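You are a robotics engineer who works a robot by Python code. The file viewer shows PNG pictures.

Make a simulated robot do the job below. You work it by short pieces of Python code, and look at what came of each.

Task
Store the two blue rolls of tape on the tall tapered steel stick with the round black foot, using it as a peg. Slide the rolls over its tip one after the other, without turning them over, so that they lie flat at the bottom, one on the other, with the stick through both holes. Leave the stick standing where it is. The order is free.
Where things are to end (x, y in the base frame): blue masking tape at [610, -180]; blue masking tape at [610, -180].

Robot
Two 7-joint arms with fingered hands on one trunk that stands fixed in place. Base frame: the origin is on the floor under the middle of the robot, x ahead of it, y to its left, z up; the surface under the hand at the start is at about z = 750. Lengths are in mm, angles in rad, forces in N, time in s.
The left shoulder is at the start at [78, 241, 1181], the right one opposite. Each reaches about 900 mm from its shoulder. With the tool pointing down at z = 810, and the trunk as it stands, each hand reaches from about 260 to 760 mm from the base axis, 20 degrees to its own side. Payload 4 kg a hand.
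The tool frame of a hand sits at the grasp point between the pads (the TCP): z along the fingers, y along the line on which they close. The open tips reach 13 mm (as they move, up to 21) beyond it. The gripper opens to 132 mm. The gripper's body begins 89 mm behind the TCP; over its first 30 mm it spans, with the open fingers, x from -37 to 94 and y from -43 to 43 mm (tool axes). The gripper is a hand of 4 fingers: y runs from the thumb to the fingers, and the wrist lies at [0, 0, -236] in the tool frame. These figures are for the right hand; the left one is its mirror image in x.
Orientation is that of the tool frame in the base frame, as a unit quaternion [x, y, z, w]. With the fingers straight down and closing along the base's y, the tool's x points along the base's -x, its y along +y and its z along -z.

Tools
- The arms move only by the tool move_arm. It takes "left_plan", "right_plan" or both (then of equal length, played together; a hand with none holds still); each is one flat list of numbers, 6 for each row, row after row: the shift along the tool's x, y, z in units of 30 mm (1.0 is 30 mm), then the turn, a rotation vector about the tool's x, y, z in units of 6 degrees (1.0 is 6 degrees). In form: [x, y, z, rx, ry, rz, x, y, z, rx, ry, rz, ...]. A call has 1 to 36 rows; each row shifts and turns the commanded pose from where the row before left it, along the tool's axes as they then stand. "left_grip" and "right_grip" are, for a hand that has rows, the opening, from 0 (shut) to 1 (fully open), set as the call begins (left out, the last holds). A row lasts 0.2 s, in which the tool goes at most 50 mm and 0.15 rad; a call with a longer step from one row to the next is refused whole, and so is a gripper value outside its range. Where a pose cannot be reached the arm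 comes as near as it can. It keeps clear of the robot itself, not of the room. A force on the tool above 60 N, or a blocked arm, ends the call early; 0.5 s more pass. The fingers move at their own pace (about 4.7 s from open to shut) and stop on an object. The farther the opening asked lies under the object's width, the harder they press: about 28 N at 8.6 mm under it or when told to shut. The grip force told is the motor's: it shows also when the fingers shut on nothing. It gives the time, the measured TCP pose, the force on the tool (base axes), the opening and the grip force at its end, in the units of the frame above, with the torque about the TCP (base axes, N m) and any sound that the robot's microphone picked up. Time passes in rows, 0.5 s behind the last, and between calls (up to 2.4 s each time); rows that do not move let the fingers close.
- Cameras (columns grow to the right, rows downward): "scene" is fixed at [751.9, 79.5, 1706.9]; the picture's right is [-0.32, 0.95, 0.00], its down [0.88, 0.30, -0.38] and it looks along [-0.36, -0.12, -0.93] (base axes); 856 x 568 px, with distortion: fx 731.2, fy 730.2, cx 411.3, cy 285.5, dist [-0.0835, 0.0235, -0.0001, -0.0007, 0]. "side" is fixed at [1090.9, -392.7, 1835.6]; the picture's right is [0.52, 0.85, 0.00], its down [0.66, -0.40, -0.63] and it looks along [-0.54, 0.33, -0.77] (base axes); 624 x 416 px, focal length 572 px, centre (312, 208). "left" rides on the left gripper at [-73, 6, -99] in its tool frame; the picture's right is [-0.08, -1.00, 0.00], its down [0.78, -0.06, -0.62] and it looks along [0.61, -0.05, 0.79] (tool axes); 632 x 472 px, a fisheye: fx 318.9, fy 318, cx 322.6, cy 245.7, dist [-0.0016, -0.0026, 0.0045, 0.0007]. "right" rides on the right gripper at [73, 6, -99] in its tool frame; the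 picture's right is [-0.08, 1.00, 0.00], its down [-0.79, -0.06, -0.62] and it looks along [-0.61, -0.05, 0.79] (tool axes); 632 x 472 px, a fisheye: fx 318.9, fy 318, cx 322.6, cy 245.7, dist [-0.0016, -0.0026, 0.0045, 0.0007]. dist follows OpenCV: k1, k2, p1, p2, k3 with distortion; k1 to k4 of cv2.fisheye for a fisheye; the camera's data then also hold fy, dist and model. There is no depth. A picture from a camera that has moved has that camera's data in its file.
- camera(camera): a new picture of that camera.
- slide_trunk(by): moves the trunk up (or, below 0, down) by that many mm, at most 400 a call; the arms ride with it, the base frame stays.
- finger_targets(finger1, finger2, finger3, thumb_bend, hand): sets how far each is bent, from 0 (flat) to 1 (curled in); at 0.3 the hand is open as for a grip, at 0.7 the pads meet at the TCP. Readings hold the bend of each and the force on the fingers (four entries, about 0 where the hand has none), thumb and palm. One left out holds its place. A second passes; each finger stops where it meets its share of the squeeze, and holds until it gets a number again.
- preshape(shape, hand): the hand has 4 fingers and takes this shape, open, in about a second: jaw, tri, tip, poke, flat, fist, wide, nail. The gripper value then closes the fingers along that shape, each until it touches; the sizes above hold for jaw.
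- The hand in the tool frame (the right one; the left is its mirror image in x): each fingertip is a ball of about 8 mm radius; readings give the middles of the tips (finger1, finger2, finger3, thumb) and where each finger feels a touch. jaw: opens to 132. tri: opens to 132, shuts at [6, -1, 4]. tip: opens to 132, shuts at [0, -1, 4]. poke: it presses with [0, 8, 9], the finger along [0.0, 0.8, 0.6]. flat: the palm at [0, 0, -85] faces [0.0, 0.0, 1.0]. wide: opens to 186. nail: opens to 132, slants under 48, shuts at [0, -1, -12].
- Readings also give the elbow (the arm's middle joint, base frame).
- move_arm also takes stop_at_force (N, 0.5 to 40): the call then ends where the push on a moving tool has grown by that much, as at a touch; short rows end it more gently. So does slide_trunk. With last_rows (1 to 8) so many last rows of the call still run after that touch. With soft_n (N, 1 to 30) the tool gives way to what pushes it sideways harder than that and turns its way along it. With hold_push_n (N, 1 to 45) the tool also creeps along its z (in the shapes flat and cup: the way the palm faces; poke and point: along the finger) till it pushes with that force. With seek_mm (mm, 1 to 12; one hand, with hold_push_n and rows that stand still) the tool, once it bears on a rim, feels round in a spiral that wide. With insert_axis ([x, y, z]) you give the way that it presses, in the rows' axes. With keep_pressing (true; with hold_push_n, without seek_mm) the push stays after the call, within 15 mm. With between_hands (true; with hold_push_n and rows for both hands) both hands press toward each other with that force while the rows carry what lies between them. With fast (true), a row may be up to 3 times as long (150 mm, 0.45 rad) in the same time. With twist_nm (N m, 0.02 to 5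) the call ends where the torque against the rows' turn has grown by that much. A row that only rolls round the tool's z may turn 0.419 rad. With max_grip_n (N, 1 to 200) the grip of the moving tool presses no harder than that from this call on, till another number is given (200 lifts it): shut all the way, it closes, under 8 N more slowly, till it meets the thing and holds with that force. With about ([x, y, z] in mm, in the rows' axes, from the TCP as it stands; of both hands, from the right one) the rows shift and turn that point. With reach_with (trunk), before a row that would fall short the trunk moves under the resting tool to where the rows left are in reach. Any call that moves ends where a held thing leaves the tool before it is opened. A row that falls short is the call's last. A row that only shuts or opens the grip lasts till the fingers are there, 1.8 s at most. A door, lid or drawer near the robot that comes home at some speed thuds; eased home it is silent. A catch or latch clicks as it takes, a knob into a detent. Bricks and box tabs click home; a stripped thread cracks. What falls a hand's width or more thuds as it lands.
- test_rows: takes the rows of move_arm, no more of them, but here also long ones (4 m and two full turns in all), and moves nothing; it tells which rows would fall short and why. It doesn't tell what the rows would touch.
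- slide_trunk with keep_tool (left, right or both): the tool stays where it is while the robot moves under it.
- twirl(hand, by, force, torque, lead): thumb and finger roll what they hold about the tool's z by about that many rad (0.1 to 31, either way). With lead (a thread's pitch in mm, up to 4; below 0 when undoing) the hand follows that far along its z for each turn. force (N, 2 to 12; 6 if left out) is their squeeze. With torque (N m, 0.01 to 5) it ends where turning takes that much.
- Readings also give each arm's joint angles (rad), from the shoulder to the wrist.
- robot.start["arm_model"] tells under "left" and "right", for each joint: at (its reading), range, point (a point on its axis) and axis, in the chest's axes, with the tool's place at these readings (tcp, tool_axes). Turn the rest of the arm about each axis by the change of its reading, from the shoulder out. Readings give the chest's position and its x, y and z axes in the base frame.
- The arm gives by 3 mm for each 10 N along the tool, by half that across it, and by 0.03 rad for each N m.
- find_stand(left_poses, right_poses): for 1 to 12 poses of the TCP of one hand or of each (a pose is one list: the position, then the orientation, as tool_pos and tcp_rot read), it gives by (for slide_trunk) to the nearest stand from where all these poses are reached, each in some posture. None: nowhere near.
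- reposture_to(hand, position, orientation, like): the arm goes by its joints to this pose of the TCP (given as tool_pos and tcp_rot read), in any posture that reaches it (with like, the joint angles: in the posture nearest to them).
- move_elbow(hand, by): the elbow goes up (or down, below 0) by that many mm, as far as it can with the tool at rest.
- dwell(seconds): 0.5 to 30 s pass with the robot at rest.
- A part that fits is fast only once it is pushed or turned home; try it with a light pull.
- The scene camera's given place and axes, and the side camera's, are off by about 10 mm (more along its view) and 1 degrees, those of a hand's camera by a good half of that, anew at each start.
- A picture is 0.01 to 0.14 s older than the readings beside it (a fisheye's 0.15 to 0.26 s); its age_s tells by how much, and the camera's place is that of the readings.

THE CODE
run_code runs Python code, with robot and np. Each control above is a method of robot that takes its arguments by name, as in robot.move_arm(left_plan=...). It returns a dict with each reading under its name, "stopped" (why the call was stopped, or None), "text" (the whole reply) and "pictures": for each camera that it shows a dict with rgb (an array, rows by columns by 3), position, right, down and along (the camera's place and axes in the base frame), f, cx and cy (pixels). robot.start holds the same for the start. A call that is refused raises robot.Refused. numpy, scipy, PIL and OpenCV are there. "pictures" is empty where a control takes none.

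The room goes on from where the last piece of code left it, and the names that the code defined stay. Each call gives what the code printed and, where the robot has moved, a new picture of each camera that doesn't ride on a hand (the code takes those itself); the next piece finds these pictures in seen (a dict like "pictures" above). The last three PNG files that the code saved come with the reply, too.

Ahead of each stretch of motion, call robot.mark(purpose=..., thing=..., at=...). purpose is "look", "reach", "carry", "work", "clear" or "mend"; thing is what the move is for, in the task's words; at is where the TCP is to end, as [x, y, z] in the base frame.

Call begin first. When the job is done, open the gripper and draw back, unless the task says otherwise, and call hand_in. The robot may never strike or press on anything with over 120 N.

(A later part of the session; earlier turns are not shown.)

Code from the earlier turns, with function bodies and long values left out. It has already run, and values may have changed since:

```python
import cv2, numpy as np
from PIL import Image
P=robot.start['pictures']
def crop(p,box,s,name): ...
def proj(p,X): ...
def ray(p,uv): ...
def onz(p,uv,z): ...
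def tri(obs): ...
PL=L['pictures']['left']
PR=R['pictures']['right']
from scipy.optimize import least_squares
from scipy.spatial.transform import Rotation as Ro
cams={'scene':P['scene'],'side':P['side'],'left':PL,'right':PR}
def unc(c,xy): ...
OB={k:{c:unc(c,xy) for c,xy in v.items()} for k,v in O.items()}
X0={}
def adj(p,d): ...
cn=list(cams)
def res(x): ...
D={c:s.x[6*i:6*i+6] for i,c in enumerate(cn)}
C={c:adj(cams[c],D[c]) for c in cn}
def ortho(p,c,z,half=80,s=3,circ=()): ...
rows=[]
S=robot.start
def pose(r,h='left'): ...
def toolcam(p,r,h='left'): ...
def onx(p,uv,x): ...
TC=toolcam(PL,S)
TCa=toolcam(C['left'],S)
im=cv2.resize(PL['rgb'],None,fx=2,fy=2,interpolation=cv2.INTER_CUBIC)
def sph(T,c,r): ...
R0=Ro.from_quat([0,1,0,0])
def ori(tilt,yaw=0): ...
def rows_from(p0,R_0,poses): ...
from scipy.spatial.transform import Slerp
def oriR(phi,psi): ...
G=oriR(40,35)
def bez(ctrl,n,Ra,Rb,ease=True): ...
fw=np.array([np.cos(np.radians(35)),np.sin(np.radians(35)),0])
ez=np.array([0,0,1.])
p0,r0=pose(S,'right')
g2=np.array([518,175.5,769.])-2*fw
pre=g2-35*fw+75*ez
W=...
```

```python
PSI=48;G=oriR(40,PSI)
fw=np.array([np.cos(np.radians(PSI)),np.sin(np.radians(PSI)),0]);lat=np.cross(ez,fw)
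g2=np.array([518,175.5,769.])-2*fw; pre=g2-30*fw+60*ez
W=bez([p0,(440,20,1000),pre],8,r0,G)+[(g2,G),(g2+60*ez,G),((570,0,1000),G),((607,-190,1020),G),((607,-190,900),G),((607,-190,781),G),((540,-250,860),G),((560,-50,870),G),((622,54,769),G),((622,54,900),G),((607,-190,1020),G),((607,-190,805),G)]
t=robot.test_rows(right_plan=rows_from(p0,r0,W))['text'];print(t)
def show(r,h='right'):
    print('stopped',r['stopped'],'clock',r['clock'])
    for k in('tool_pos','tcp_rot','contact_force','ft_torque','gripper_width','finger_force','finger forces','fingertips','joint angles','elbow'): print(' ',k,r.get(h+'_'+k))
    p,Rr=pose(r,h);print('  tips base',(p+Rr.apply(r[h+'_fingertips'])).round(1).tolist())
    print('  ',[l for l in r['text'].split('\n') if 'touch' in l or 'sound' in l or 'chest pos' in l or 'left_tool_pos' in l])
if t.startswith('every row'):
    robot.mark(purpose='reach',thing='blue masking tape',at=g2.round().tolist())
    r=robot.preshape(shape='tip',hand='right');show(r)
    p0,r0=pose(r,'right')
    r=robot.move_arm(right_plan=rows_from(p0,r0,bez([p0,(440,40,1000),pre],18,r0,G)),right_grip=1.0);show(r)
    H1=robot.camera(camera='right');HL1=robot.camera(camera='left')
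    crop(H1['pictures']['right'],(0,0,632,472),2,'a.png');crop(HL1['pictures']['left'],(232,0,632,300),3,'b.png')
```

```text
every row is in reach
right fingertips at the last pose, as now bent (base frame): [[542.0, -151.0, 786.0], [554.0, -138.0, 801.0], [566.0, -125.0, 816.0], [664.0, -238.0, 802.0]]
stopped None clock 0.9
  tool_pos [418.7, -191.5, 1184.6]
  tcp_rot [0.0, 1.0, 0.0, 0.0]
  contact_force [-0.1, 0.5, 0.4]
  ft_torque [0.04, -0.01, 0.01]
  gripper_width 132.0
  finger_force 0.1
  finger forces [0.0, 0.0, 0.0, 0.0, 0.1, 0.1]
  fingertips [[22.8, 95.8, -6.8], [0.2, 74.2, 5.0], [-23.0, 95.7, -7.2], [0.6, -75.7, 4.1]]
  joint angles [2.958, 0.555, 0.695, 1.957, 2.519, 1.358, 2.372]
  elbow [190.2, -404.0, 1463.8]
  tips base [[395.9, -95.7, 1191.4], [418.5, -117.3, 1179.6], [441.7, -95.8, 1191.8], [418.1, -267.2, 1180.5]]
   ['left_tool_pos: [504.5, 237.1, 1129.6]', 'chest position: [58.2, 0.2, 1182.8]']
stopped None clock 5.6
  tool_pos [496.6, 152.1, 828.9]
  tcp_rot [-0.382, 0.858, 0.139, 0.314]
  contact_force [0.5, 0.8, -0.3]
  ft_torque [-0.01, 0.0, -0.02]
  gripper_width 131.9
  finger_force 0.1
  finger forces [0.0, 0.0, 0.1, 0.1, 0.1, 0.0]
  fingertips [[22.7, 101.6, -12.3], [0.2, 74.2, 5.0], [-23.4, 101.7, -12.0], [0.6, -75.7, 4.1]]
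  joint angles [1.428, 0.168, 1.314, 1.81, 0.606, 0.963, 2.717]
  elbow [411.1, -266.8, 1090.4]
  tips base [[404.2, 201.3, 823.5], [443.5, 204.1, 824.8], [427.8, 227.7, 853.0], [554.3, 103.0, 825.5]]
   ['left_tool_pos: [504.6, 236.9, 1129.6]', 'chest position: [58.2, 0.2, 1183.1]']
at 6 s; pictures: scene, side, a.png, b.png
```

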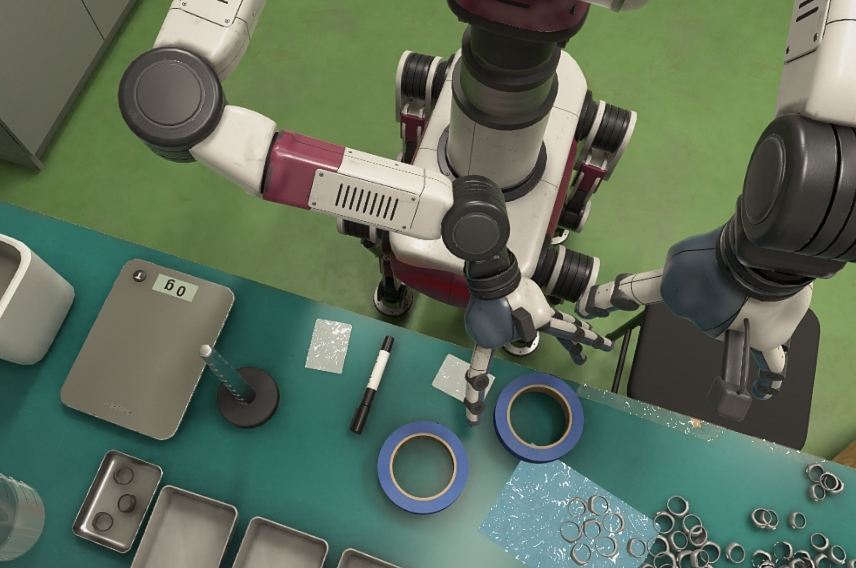

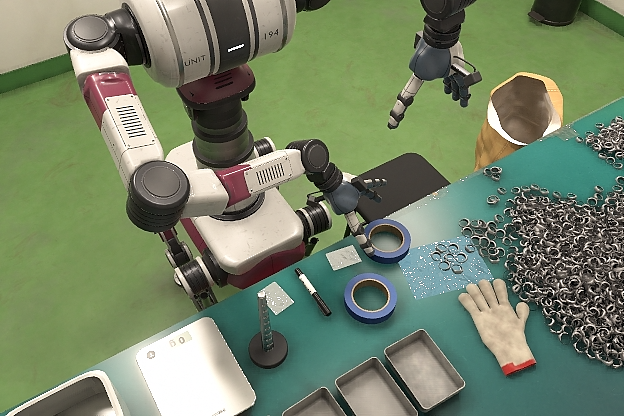

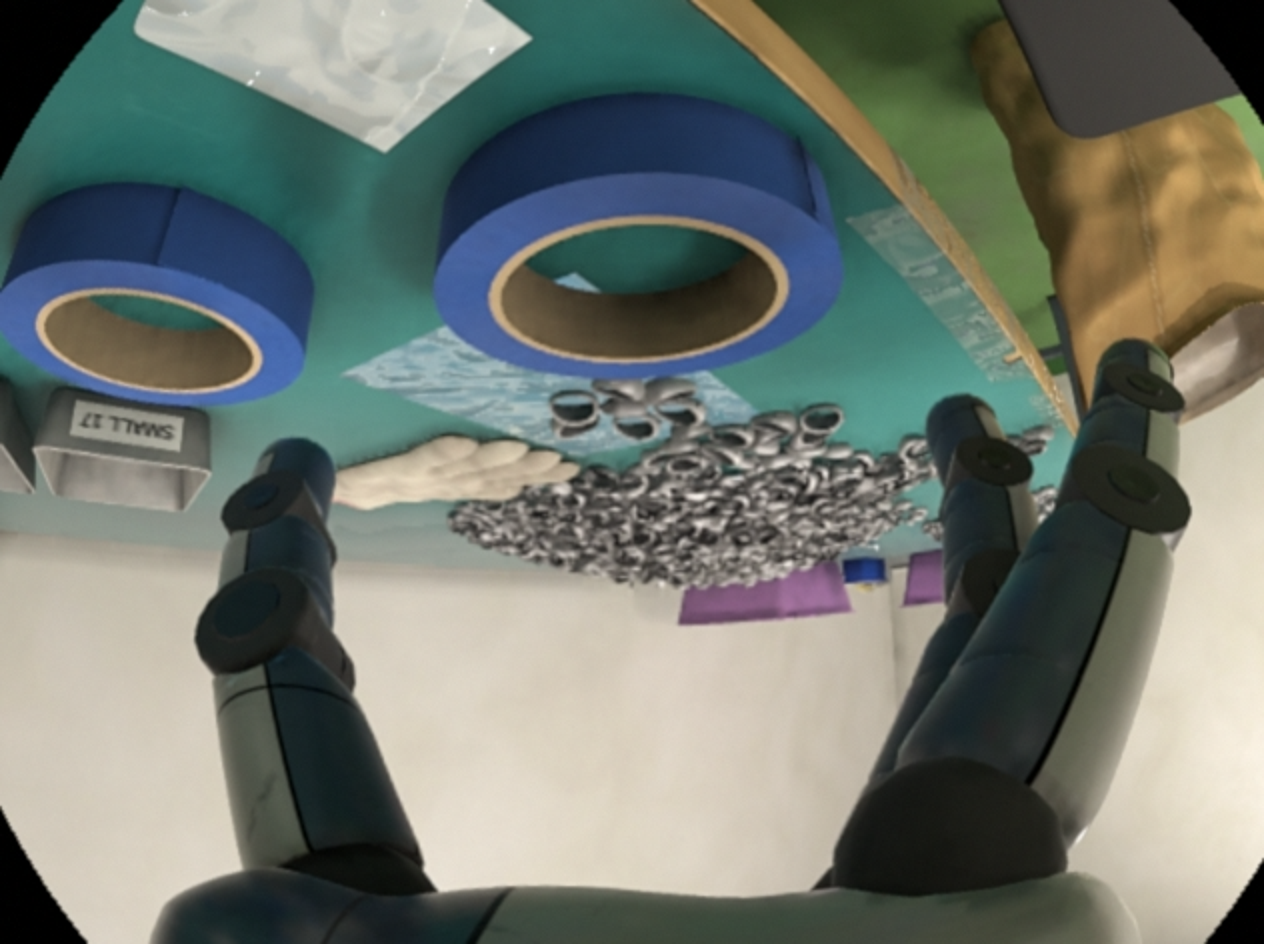

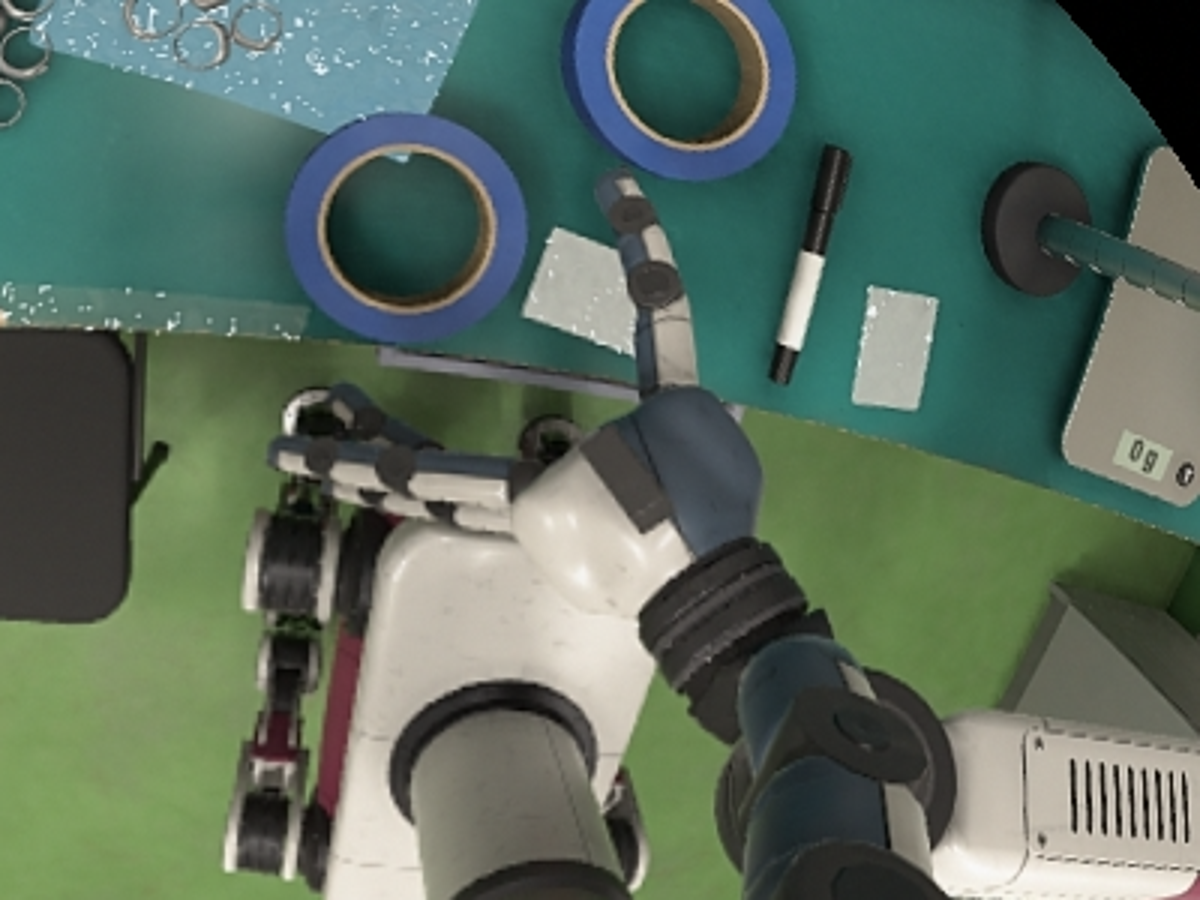

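```python
S1=dict(seen)
def core_edge(p,c,z):
    # outer edge of the tan core on the top face, found along radial lines
    im=p['rgb'].astype(np.float32);f=im[...,2]-im[...,0];out=[]
    rr=np.arange(33,52,.1)
    for a in np.radians(np.arange(0,360,10)):
        X=np.c_[c[0]+rr*np.cos(a),c[1]+rr*np.sin(a),np.full(len(rr),z)];uv=proj(p,X).astype(np.float32)
        if uv.min()<2 or uv[:,0].max()>im.shape[1]-3: continue
        from scipy.ndimage import map_coordinates as mc
        v=mc(f,[uv[:,1],uv[:,0]],order=1);i=np.argmin(v);hi=v[i:].max()
        if v[i]>-12 or hi<45: continue
        j=i+np.argmax(v[i:]>(hi+min(v[i],-45))/2);out.append(uv[j])
    return np.array(out)
views={'scene':('scene',P['scene'],None),'side':('side',P['side'],None),'left':('left',PL,pose(S,'left')),'right':('right',PR,pose(S,'right')),'right1':('right',H1['pictures']['right'],pose(H1,'right') if 'right_tool_pos' in H1 else pose(r,'right'))}
def adjc(p,d):
    M=np.array([p['right'],p['down'],p['along']]).T
    return adj(p,np.r_[M@d[:3],M@d[3:]])
def tocam(p,d):
    M=np.array([p['right'],p['down'],p['along']]);return np.r_[M@d[:3],M@d[3:]]
Dc={c:tocam(cams[c],D[c]) for c in cn}
cen={'r1':(623.3,54.3),'r2':(518,175.5)}
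E={(v,k):core_edge(adjc(views[v][1],Dc[views[v][0]]*(0.3 if v=='right1' else 1)),cen[k],773) for v in views for k in cen}
print({k:len(v) for k,v in E.items()})
im=cv2.resize(views['right1'][1]['rgb'],None,fx=2,fy=2)
for k in cen:
    for u in E['right1',k]: cv2.circle(im,tuple(np.round(u*2+.5).astype(int).tolist()),2,(255,0,0),-1)
T=toolcam(views['right1'][1],r,'right')
for c in r['right_fingertips']:
    for u in sph(T,c,8.3): cv2.circle(im,tuple(np.round(u*2+.5).astype(int).tolist()),1,(255,255,0),-1)
Image.fromarray(im).save('a.png')
pp,Rr=pose(r,'right');tips1=pp+Rr.apply(r['right_fingertips'])
tl=[]
for c,p in(('scene',S1['scene']),('side',S1['side']),('left',HL1['pictures']['left'])):
    q=adjc(p,Dc[c]);row=[]
    for ti in (3,2):
        u=proj(q,tips1[ti])[0];x0,y0=(u-25).astype(int)
        a=cv2.resize(p['rgb'][y0:y0+50,x0:x0+50],None,fx=8,fy=8,interpolation=cv2.INTER_CUBIC)
        for w in sph(q,tips1[ti],8.3): cv2.circle(a,tuple(np.round((w-[x0,y0]+.5)*8-.5).astype(int).tolist()),1,(255,0,0),-1)
        row.append(a);print(c,ti,u,x0,y0)
    tl.append(np.vstack(row))
Image.fromarray(np.hstack(tl)).save('b.png')
```

```text
{('scene', 'r1'): 36, ('scene', 'r2'): 36, ('side', 'r1'): 36, ('side', 'r2'): 36, ('left', 'r1'): 26, ('left', 'r2'): 36, ('right', 'r1'): 19, ('right', 'r2'): 28, ('right1', 'r1'): 31, ('right1', 'r2'): 36}
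scene 3 [479.67 416.69] 454 391
scene 2 [609.83 344.52] 584 319
side 3 [371.54 248.66] 346 223
side 2 [384.13 181.09] 359 156
left 3 [433.57  64.24] 408 39
left 2 [324.48 152.47] 299 127
at 6 s; pictures: a.png, b.png
```

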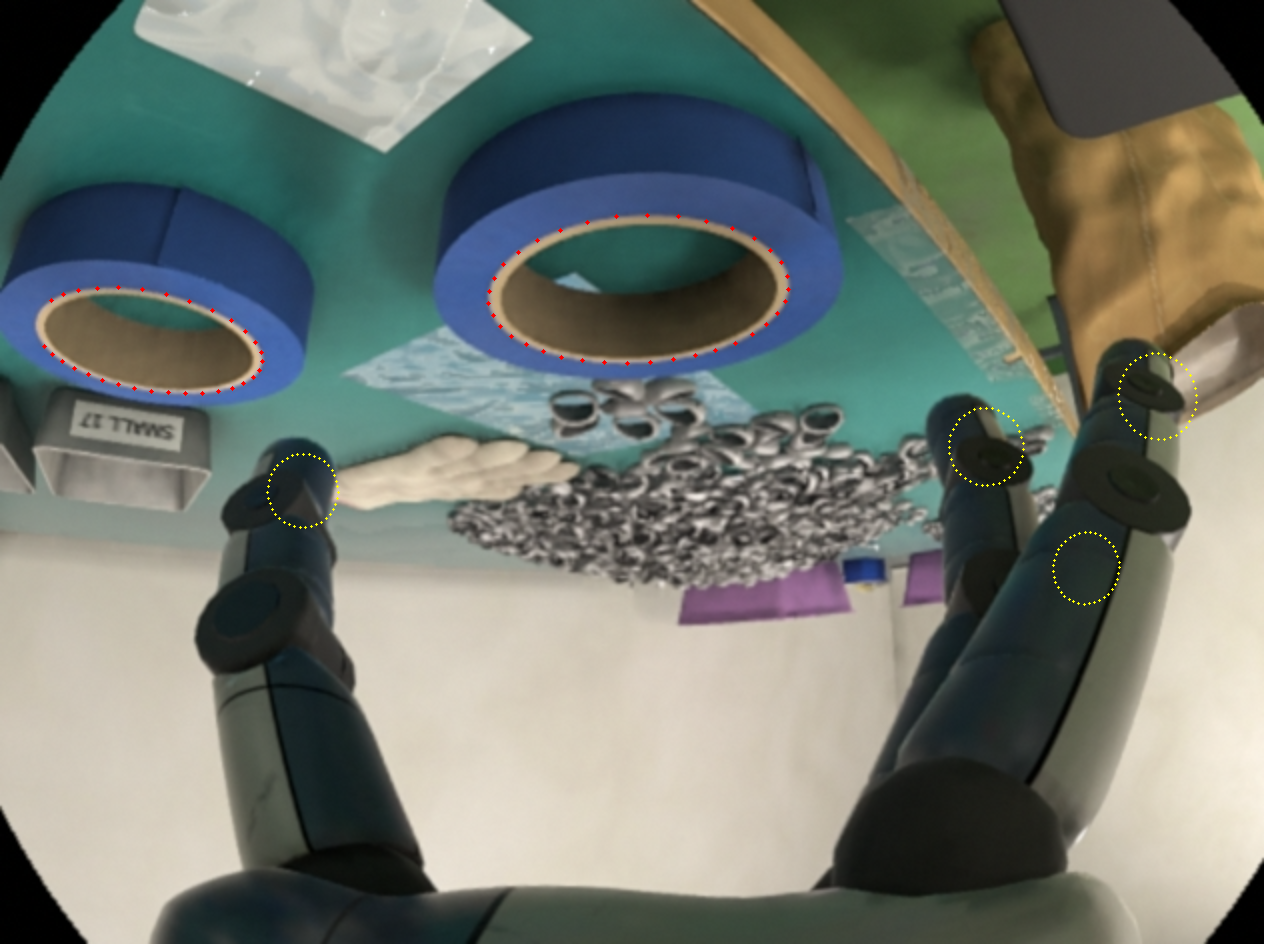

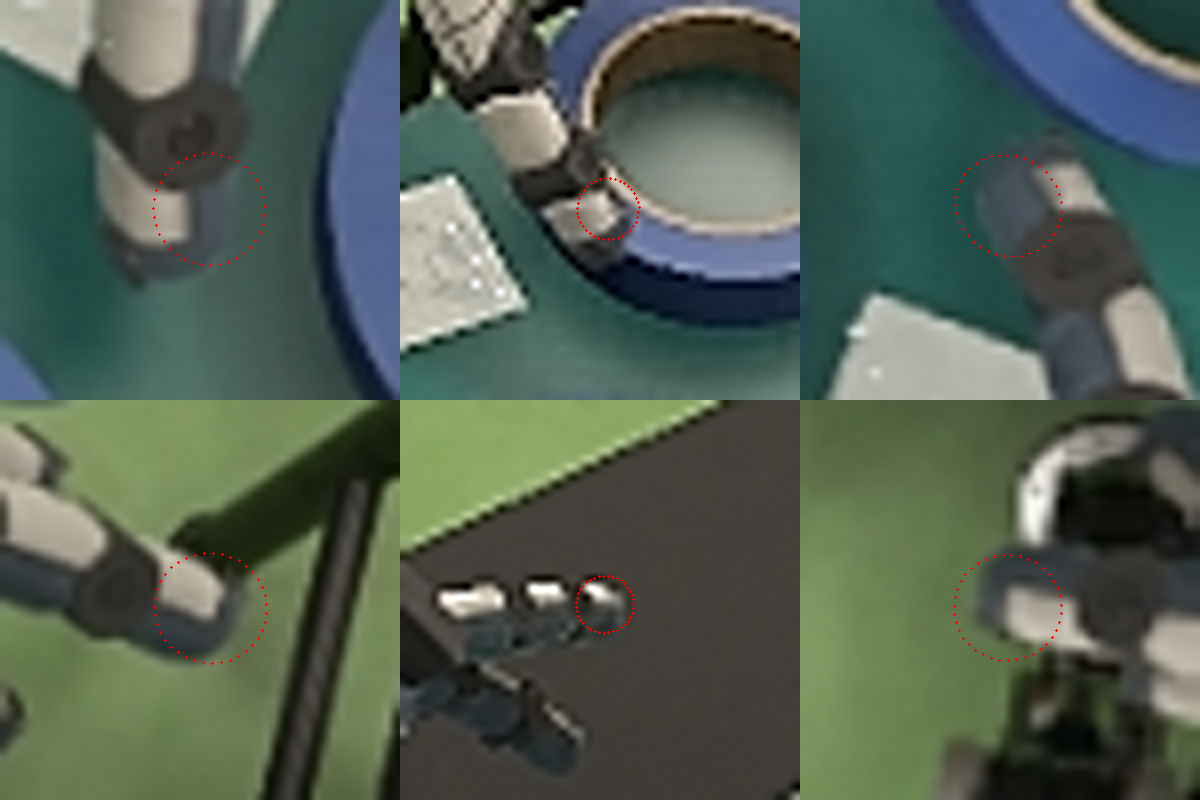

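```python
h=lambda x,y:np.array([(x+.5)/2-.5,(y+.5)/2-.5])
OB2={k:dict(v) for k,v in OB.items() if k not in('r1','r2')}
OB2['B3']['right1']=h(385,152);OB2['B2']['right1']=h(532,38);OB2['B4']['right1']=h(133,30)
OB2['foot']['left']=proj(C['left'],(608.4,-192.3,762))[0]
OB2['foot']['scene']=proj(C['scene'],(608.6,-191.3,762))[0]
OB2['foot']['right']=proj(C['right'],(608.6,-190.8,762))[0]
pl,Rl=pose(S,'left');tipsL=pl+Rl.apply(S['left_fingertips'])
K=[('scene',tips1[3],(474.8,418.1),.7),('side',tips1[3],(369.8,250.3),.7),('left',tips1[3],(437.1,62.3),.7),
('scene',tips1[2],(606.9,344.2),.7),('side',tips1[2],(383.3,181.4),.7),('left',tips1[2],(327.3,151.2),.7),
('right1',tips1[3],h(296,474),2),('right1',tips1[1],h(964,433),2),('right1',tips1[0],h(1135,382),2),
('left',tipsL[3],h(1000,462),2.5),('left',tipsL[0],h(265,312),2.5),('left',tipsL[1],h(290,412),2.5),('left',tipsL[2],h(313,497),2.5)]
def bundle():
    kn=list(OB2)
    def res(x):
        r=[];V={v:adjc(p,x[6*cn.index(c):6*cn.index(c)+6]) for v,(c,p,_) in views.items()}
        for i,c in enumerate(cn):
            s=1 if c in('scene','side') else .55
            r+=list(x[6*i:6*i+3]/(np.array([7,7,12])*s))+list(x[6*i+3:6*i+6]/(0.011*s))
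        for j,k in enumerate(kn):
            X=x[31+3*j:34+3*j]
            for c,uv in OB2[k].items(): r+=list((proj(V[c],X)[0]-uv)/(.5 if len(c)<6 else 1))
            if k[0] in 'AB': r.append((X[2]-x[24])/.5)
        r.append((x[24]-751)/4)
        for v,X,uv,sg in K: r+=list((proj(V[v],X)[0]-uv)/sg)
        for (v,k),uv in E.items():
            c=x[27:29] if k=='r1' else x[29:31]
            r+=list((np.linalg.norm(onz(V[v],uv,x[25])[:,:2]-c,axis=1)-x[26])/1.5)
        return np.array(r)
    s=least_squares(res,np.r_[np.zeros(24),750,773,41.5,623,58,518,180,np.concatenate([X0[k] for k in kn])],x_scale='jac',loss='soft_l1')
    print(s.cost,'table,top,rcore,r1,r2',s.x[24:31]);print(s.x[:24].reshape(4,6)*[1,1,1,57.3,57.3,57.3])
    Xs={k:s.x[31+3*j:34+3*j] for j,k in enumerate(kn)};print(Xs['tip'],Xs['foot'])
    return s.x,{c:s.x[6*i:6*i+6] for i,c in enumerate(cn)},Xs
sx,Dc,Xs=bundle()
q=adjc(views['right1'][1],Dc['right'])
def ring(c,rad,z,n=72): a=np.linspace(0,2*np.pi,n,endpoint=False);return np.c_[c[0]+rad*np.cos(a),c[1]+rad*np.sin(a),np.full(n,z)]
def overlay(q,sets,s=2,box=None):
    im=cv2.resize(q['rgb'],None,fx=s,fy=s,interpolation=cv2.INTER_CUBIC)
    for X in sets:
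        for u in proj(q,X): cv2.circle(im,tuple(np.round((u+.5)*s-.5).astype(int).tolist()),1,(255,0,0),-1)
    if box: im=im[box[1]*s:box[3]*s,box[0]*s:box[2]*s]
    return im
Image.fromarray(overlay(q,[ring(c,57,z) for c in(sx[27:29],sx[29:31]) for z in(sx[25],sx[25]-24)])).save('a.png')
```

```text
23.661871024451592 table,top,rcore,r1,r2 [749.21 773.96  41.78 621.48  58.8  516.45 180.07]
[[10.26 -0.33 14.97 -0.4   0.04  0.7 ]
 [ 6.59  0.04 -3.35  0.28  0.52  0.54]
 [-0.04  3.54  4.85  0.1  -0.44 -0.46]
 [ 2.26  2.62 -4.79 -0.26  0.42  0.14]]
[ 605.76 -184.67  970.03] [ 606.12 -185.91  762.87]
at 6 s; pictures: a.png
```

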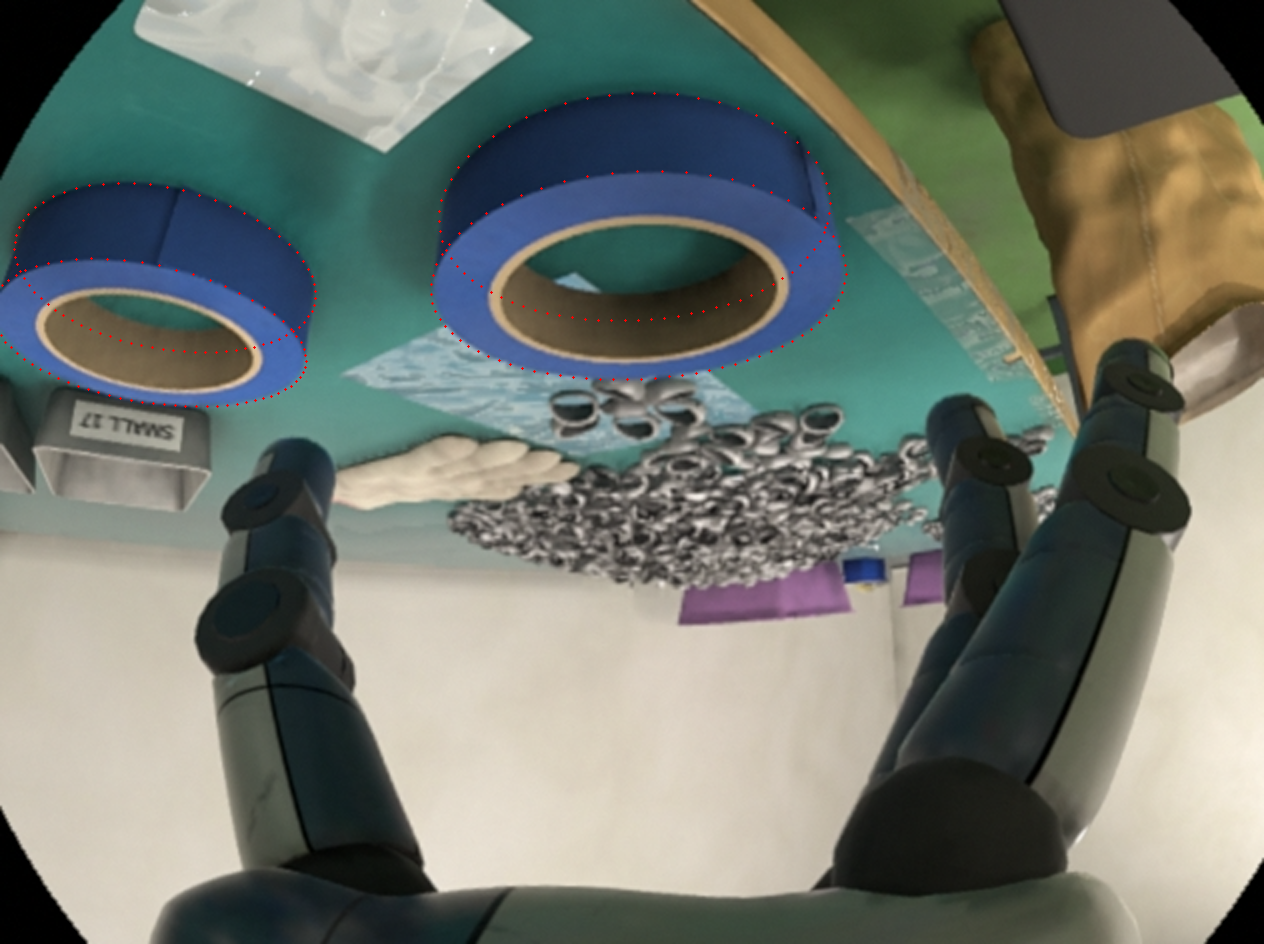

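```python
c2=np.r_[sx[29:31],0];c1=np.r_[sx[27:29],0]
g2=c2+769*ez-3*fw+1*lat
robot.mark(purpose='reach',thing='blue masking tape',at=g2.round().tolist())
r=robot.move_arm(right_plan=rows_from(pre,G,bez([pre,g2+30*ez,g2],6,G,G)));show(r)
if r['stopped'] is None and np.linalg.norm(r['right_contact_force'])<3:
    H2=robot.camera(camera='right')
    r=robot.move_arm(right_plan=[0]*6,right_grip=0.7,max_grip_n=18);show(r)
H3=robot.camera(camera='right')
Image.fromarray(overlay(adjc(H3['pictures']['right'],Dc['right']),[ring(c2,56.5,z) for z in(774,750)])).save('a.png')
HL=robot.camera(camera='left');Image.fromarray(overlay(adjc(HL['pictures']['left'],Dc['left']),[ring(c2,56.5,774)],4,(280,0,530,200))).save('b.png')
```

```text
stopped None clock 7.3
  tool_pos [512.4, 177.1, 767.9]
  tcp_rot [-0.382, 0.858, 0.139, 0.314]
  contact_force [0.6, -1.1, 1.0]
  ft_torque [0.0, -0.01, -0.01]
  gripper_width 131.9
  finger_force 0.0
  finger forces [0.1, 0.0, 0.0, 0.1, 0.0, 0.0]
  fingertips [[22.7, 101.6, -12.3], [0.2, 74.2, 5.0], [-23.4, 101.7, -12.0], [0.6, -75.7, 4.1]]
  joint angles [1.318, 0.068, 1.276, 1.576, 0.543, 0.85, 2.686]
  elbow [396.4, -237.6, 1051.0]
  tips base [[420.0, 226.3, 762.5], [459.3, 229.1, 763.8], [443.6, 252.7, 792.0], [570.1, 128.0, 764.5]]
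   ['left_tool_pos: [504.5, 237.0, 1129.6]', 'chest position: [58.1, 0.3, 1183.1]']
stopped None clock 8.9
  tool_pos [513.1, 178.0, 768.4]
  tcp_rot [-0.381, 0.858, 0.138, 0.314]
  contact_force [0.2, -0.3, 0.1]
  ft_torque [0.01, -0.01, 0.04]
  gripper_width 102.5
  finger_force 18.1
  finger forces [0.0, 17.7, 0.1, 0.0, 18.0, 0.0]
  fingertips [[22.7, 89.2, -1.3], [-0.3, 57.4, 5.4], [-23.6, 88.3, -2.2], [0.0, -61.9, 4.1]]
  joint angles [1.319, 0.068, 1.278, 1.578, 0.543, 0.852, 2.686]
  elbow [396.4, -237.6, 1051.0]
  tips base [[434.8, 224.4, 754.5], [473.1, 219.3, 764.3], [458.8, 249.6, 785.1], [560.8, 138.4, 765.4]]
   ['left_tool_pos: [504.5, 237.0, 1129.5]', 'right_touch: [-, [-0.2, 52.9, 6.1], -, [0.2, -56.0, 1.8]]', 'chest position: [58.1, 0.2, 1183.0]']
at 9 s; pictures: scene, side, a.png, b.png
```

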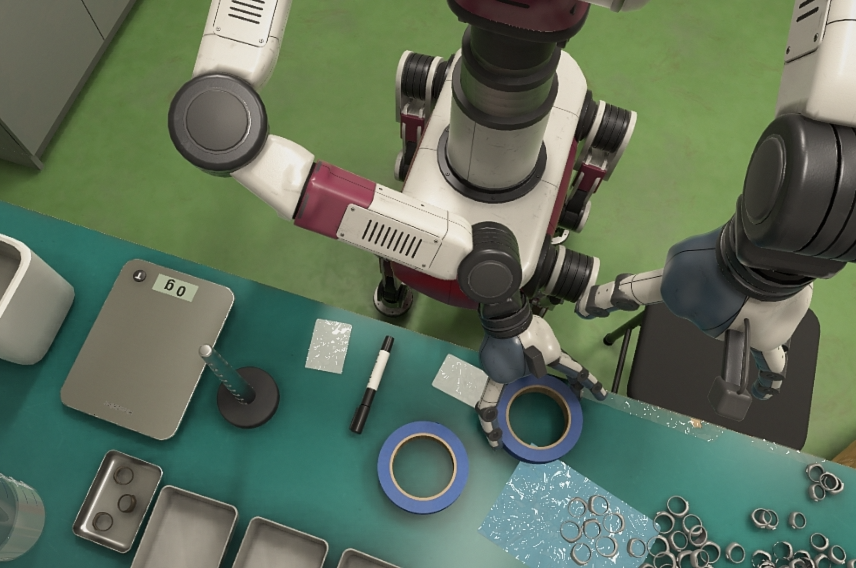

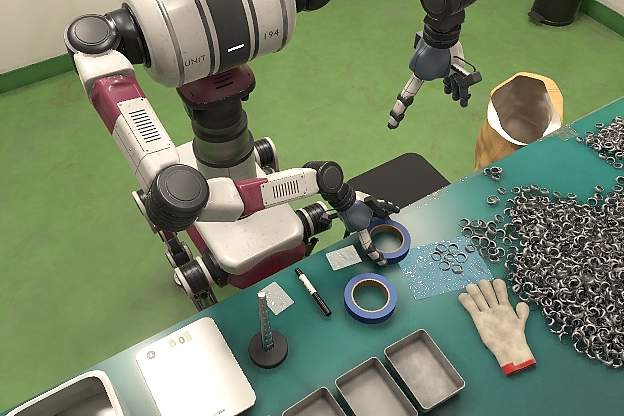

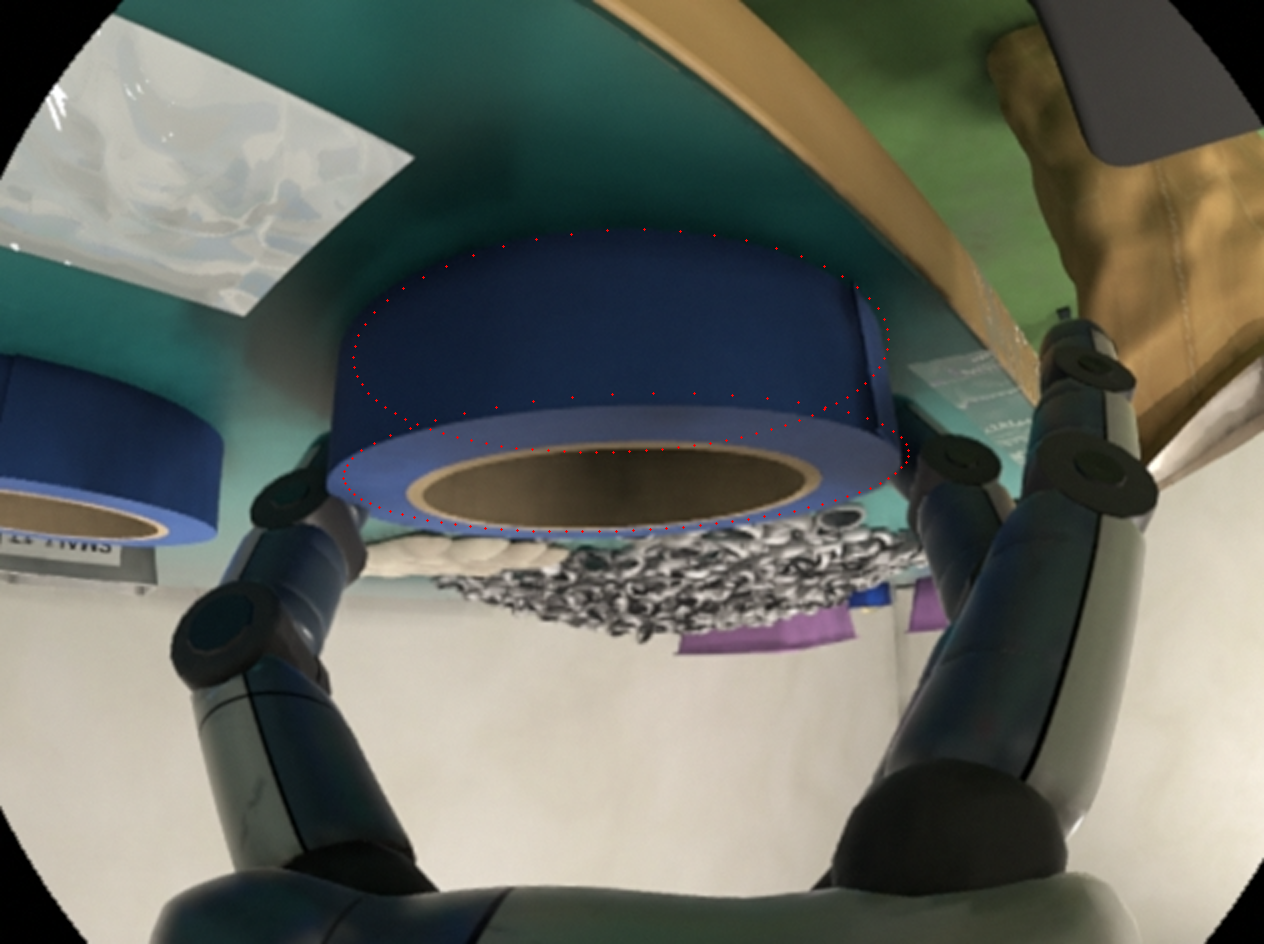

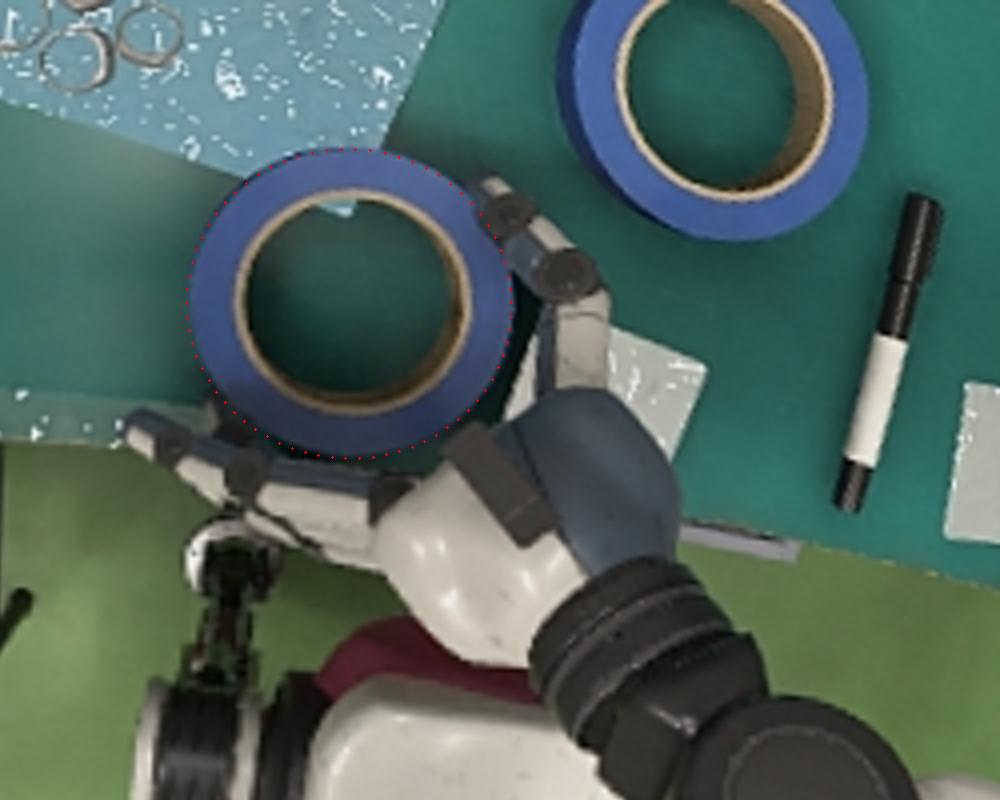

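```python
S2=dict(seen);rg=r
crop(S2['scene'],(470,310,630,470),5,'a.png');crop(S2['side'],(320,180,420,280),8,'b.png')
pp,Rr=pose(r,'right')
ax=np.array([c2+z*ez for z in np.arange(750,960,10)])
Image.fromarray(np.hstack([overlay(adjc(S2['scene'],Dc['scene']),[ax],5,(470,310,630,470)),overlay(adjc(S2['side'],Dc['side']),[ax],8,(320,170,420,270))])).save('c.png')
T=toolcam(adjc(HL['pictures']['left'],Dc['left']),r,'right')
for uv in [(460,434),(510,512),(540,533)]:
    d=ray(T,(280+uv[0]/4-.4,uv[1]/4-.4))[0];print(T['position']+d*(0-T['position'][1])/d[1],d)
```

```text
[-366.48    0.   -300.53] [ 0.84 -0.    0.54]
[-358.87    0.   -295.75] [0.88 0.01 0.48]
[-377.83    0.   -305.42] [ 0.89 -0.    0.45]
at 9 s; pictures: a.png, b.png, c.png
```

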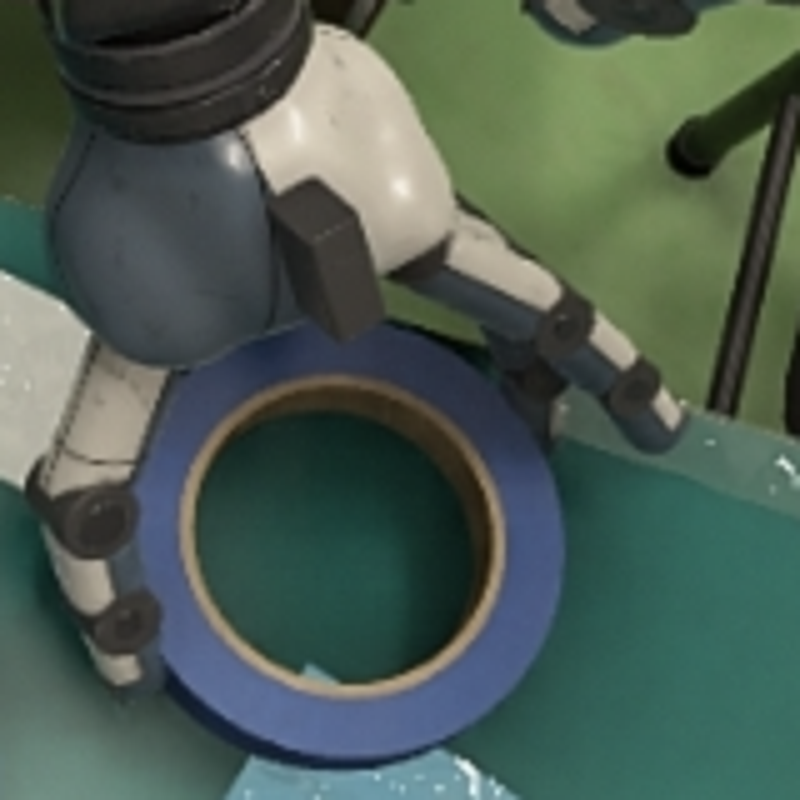

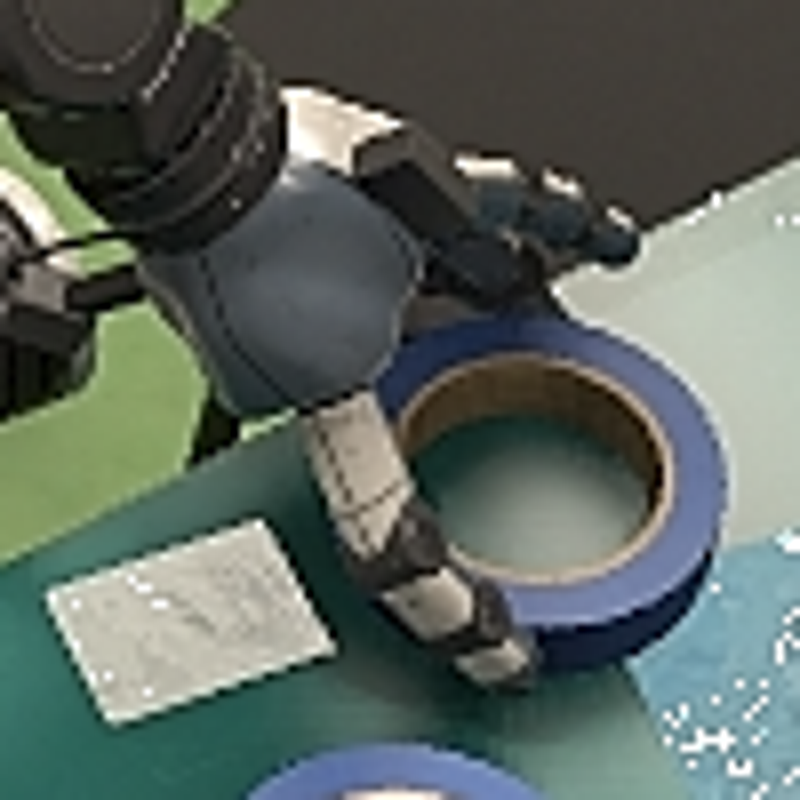

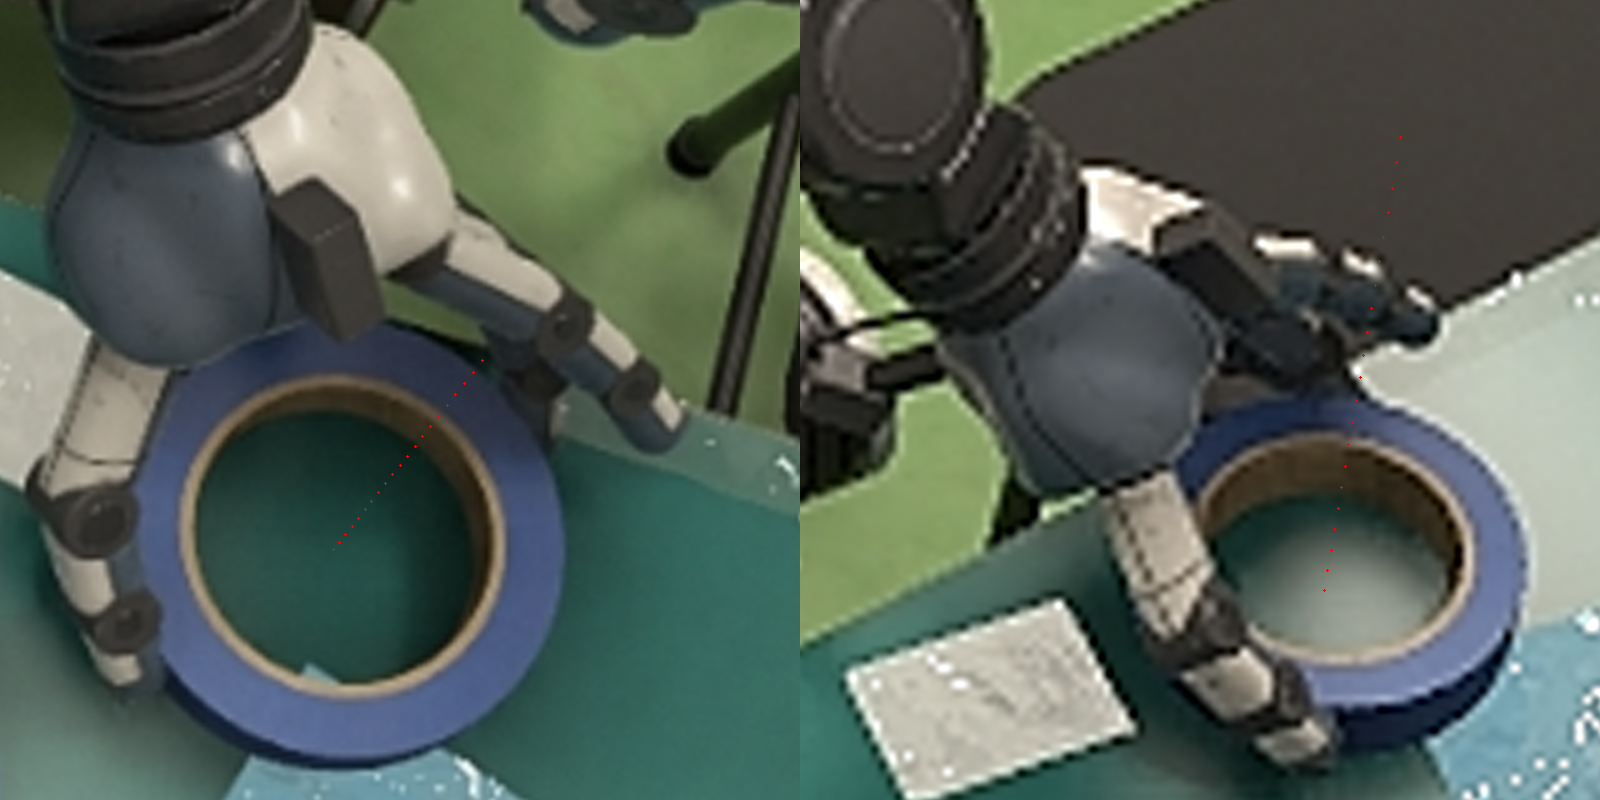

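```python
cl=[]
for a,b in(((342,342),(478,423)),((385,319),(443,445))):
    X,e=tri([(adjc(S2['scene'],Dc['scene']),(470+a[0]/5-.4,310+a[1]/5-.4)),(adjc(HL['pictures']['left'],Dc['left']),(280+b[0]/4-.4,b[1]/4-.4))])
    cl.append(np.linalg.norm((X-c2)[:2]));print(X,e,cl[-1])
def fitc(q,c,z):
    X=onz(q,core_edge(q,c,z),z)[:,:2]
    return least_squares(lambda x:np.linalg.norm(X-x[:2],axis=1)-x[2],np.r_[c[:2],41.8],loss='soft_l1').x
cs=[fitc(adjc(p,Dc[c]),c2,774) for c,p in(('scene',S2['scene']),('side',S2['side']),('left',HL['pictures']['left']))];print(cs)
off=np.r_[(cs[0][:2]+cs[2][:2])/2-pp[:2],0];print('roll centre from TCP',off)
st=np.array([606,-185,0.]);top=st-off+1012*ez
W=bez([g2,g2+270*ez,(570,0,1035),top],18,G,G)
for q,_ in W: print(q,round(np.linalg.norm((q+off-st)[:2])))
if min(cl)>25:
    robot.mark(purpose='carry',thing='blue masking tape',at=(st-off+781*ez).round().tolist())
    r=robot.move_arm(right_plan=rows_from(g2,G,W));show(r)
    H4=robot.camera(camera='right');HL4=robot.camera(camera='left');pp4,_=pose(r,'right')
    Image.fromarray(overlay(adjc(H4['pictures']['right'],Dc['right']),[ring(pp4+off,56.5,pp4[2]+z-768.4) for z in(774,750)]+[ring(st,6,970,12),ring(st,9,870,12)])).save('a.png')
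    crop(HL4['pictures']['left'],(332,0,632,300),3,'b.png')
```

```text
[501.81 156.65 884.34] [array([ 0. , -0.2]), array([-0. , -0.3])] 27.623859298255333
[493.52 164.87 883.06] [array([0. , 0.1]), array([0., 0.])] 27.51025909363986
[array([517.58, 178.99,  41.68]), array([517.75, 178.86,  41.64]), array([517.6 , 179.27,  41.44])]
roll centre from TCP [4.49 1.13 0.  ]
[513.71 178.48 775.01] 375
[513.81 178.15 789.61] 375
[514.24 176.78 812.76] 373
[515.42 172.97 844.28] 369
[517.98 164.56 881.9 ] 360
[522.05 150.9  917.79] 346
[527.86 130.93 950.28] 325
[535.35 104.42 977.28] 298
[544.03  72.61 997.31] 265
[ 553.22   37.5  1010.49] 229
[ 562.41    0.75 1018.02] 191
[ 571.31  -36.71 1021.31] 152
[ 579.78  -74.42 1021.54] 114
[ 587.72 -112.2  1019.6 ] 75
[ 593.81 -143.28 1016.87] 44
[ 598.   -165.96 1014.41] 20
[ 600.51 -180.24 1012.72] 6
[ 601.51 -186.13 1012.  ] 0
stopped None clock 13.3
  tool_pos [601.7, -185.3, 1011.6]
  tcp_rot [-0.383, 0.858, 0.139, 0.313]
  contact_force [-0.2, -0.2, -0.8]
  ft_torque [0.0, 0.01, 0.02]
  gripper_width 106.0
  finger_force 18.1
  finger forces [0.0, 16.7, 0.1, 0.0, 16.6, 0.0]
  fingertips [[22.9, 78.3, 3.7], [-0.3, 57.4, 5.4], [-22.9, 77.7, 3.9], [-0.4, -63.5, 3.7]]
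  joint angles [1.768, 1.051, 1.494, 1.932, 1.574, 0.855, 1.627]
  elbow [272.3, -522.1, 1194.7]
  tips base [[533.3, -144.3, 993.9], [561.5, -144.2, 1007.6], [557.3, -118.5, 1023.3], [650.8, -225.7, 1009.1]]
   ['left_tool_pos: [504.6, 236.8, 1129.6]', 'right_touch: [-, [0.1, 51.8, 5.2], -, [0.7, -57.1, 4.0]]', 'chest position: [58.5, -0.0, 1182.4]']
at 13 s; pictures: scene, side, a.png, b.png
```

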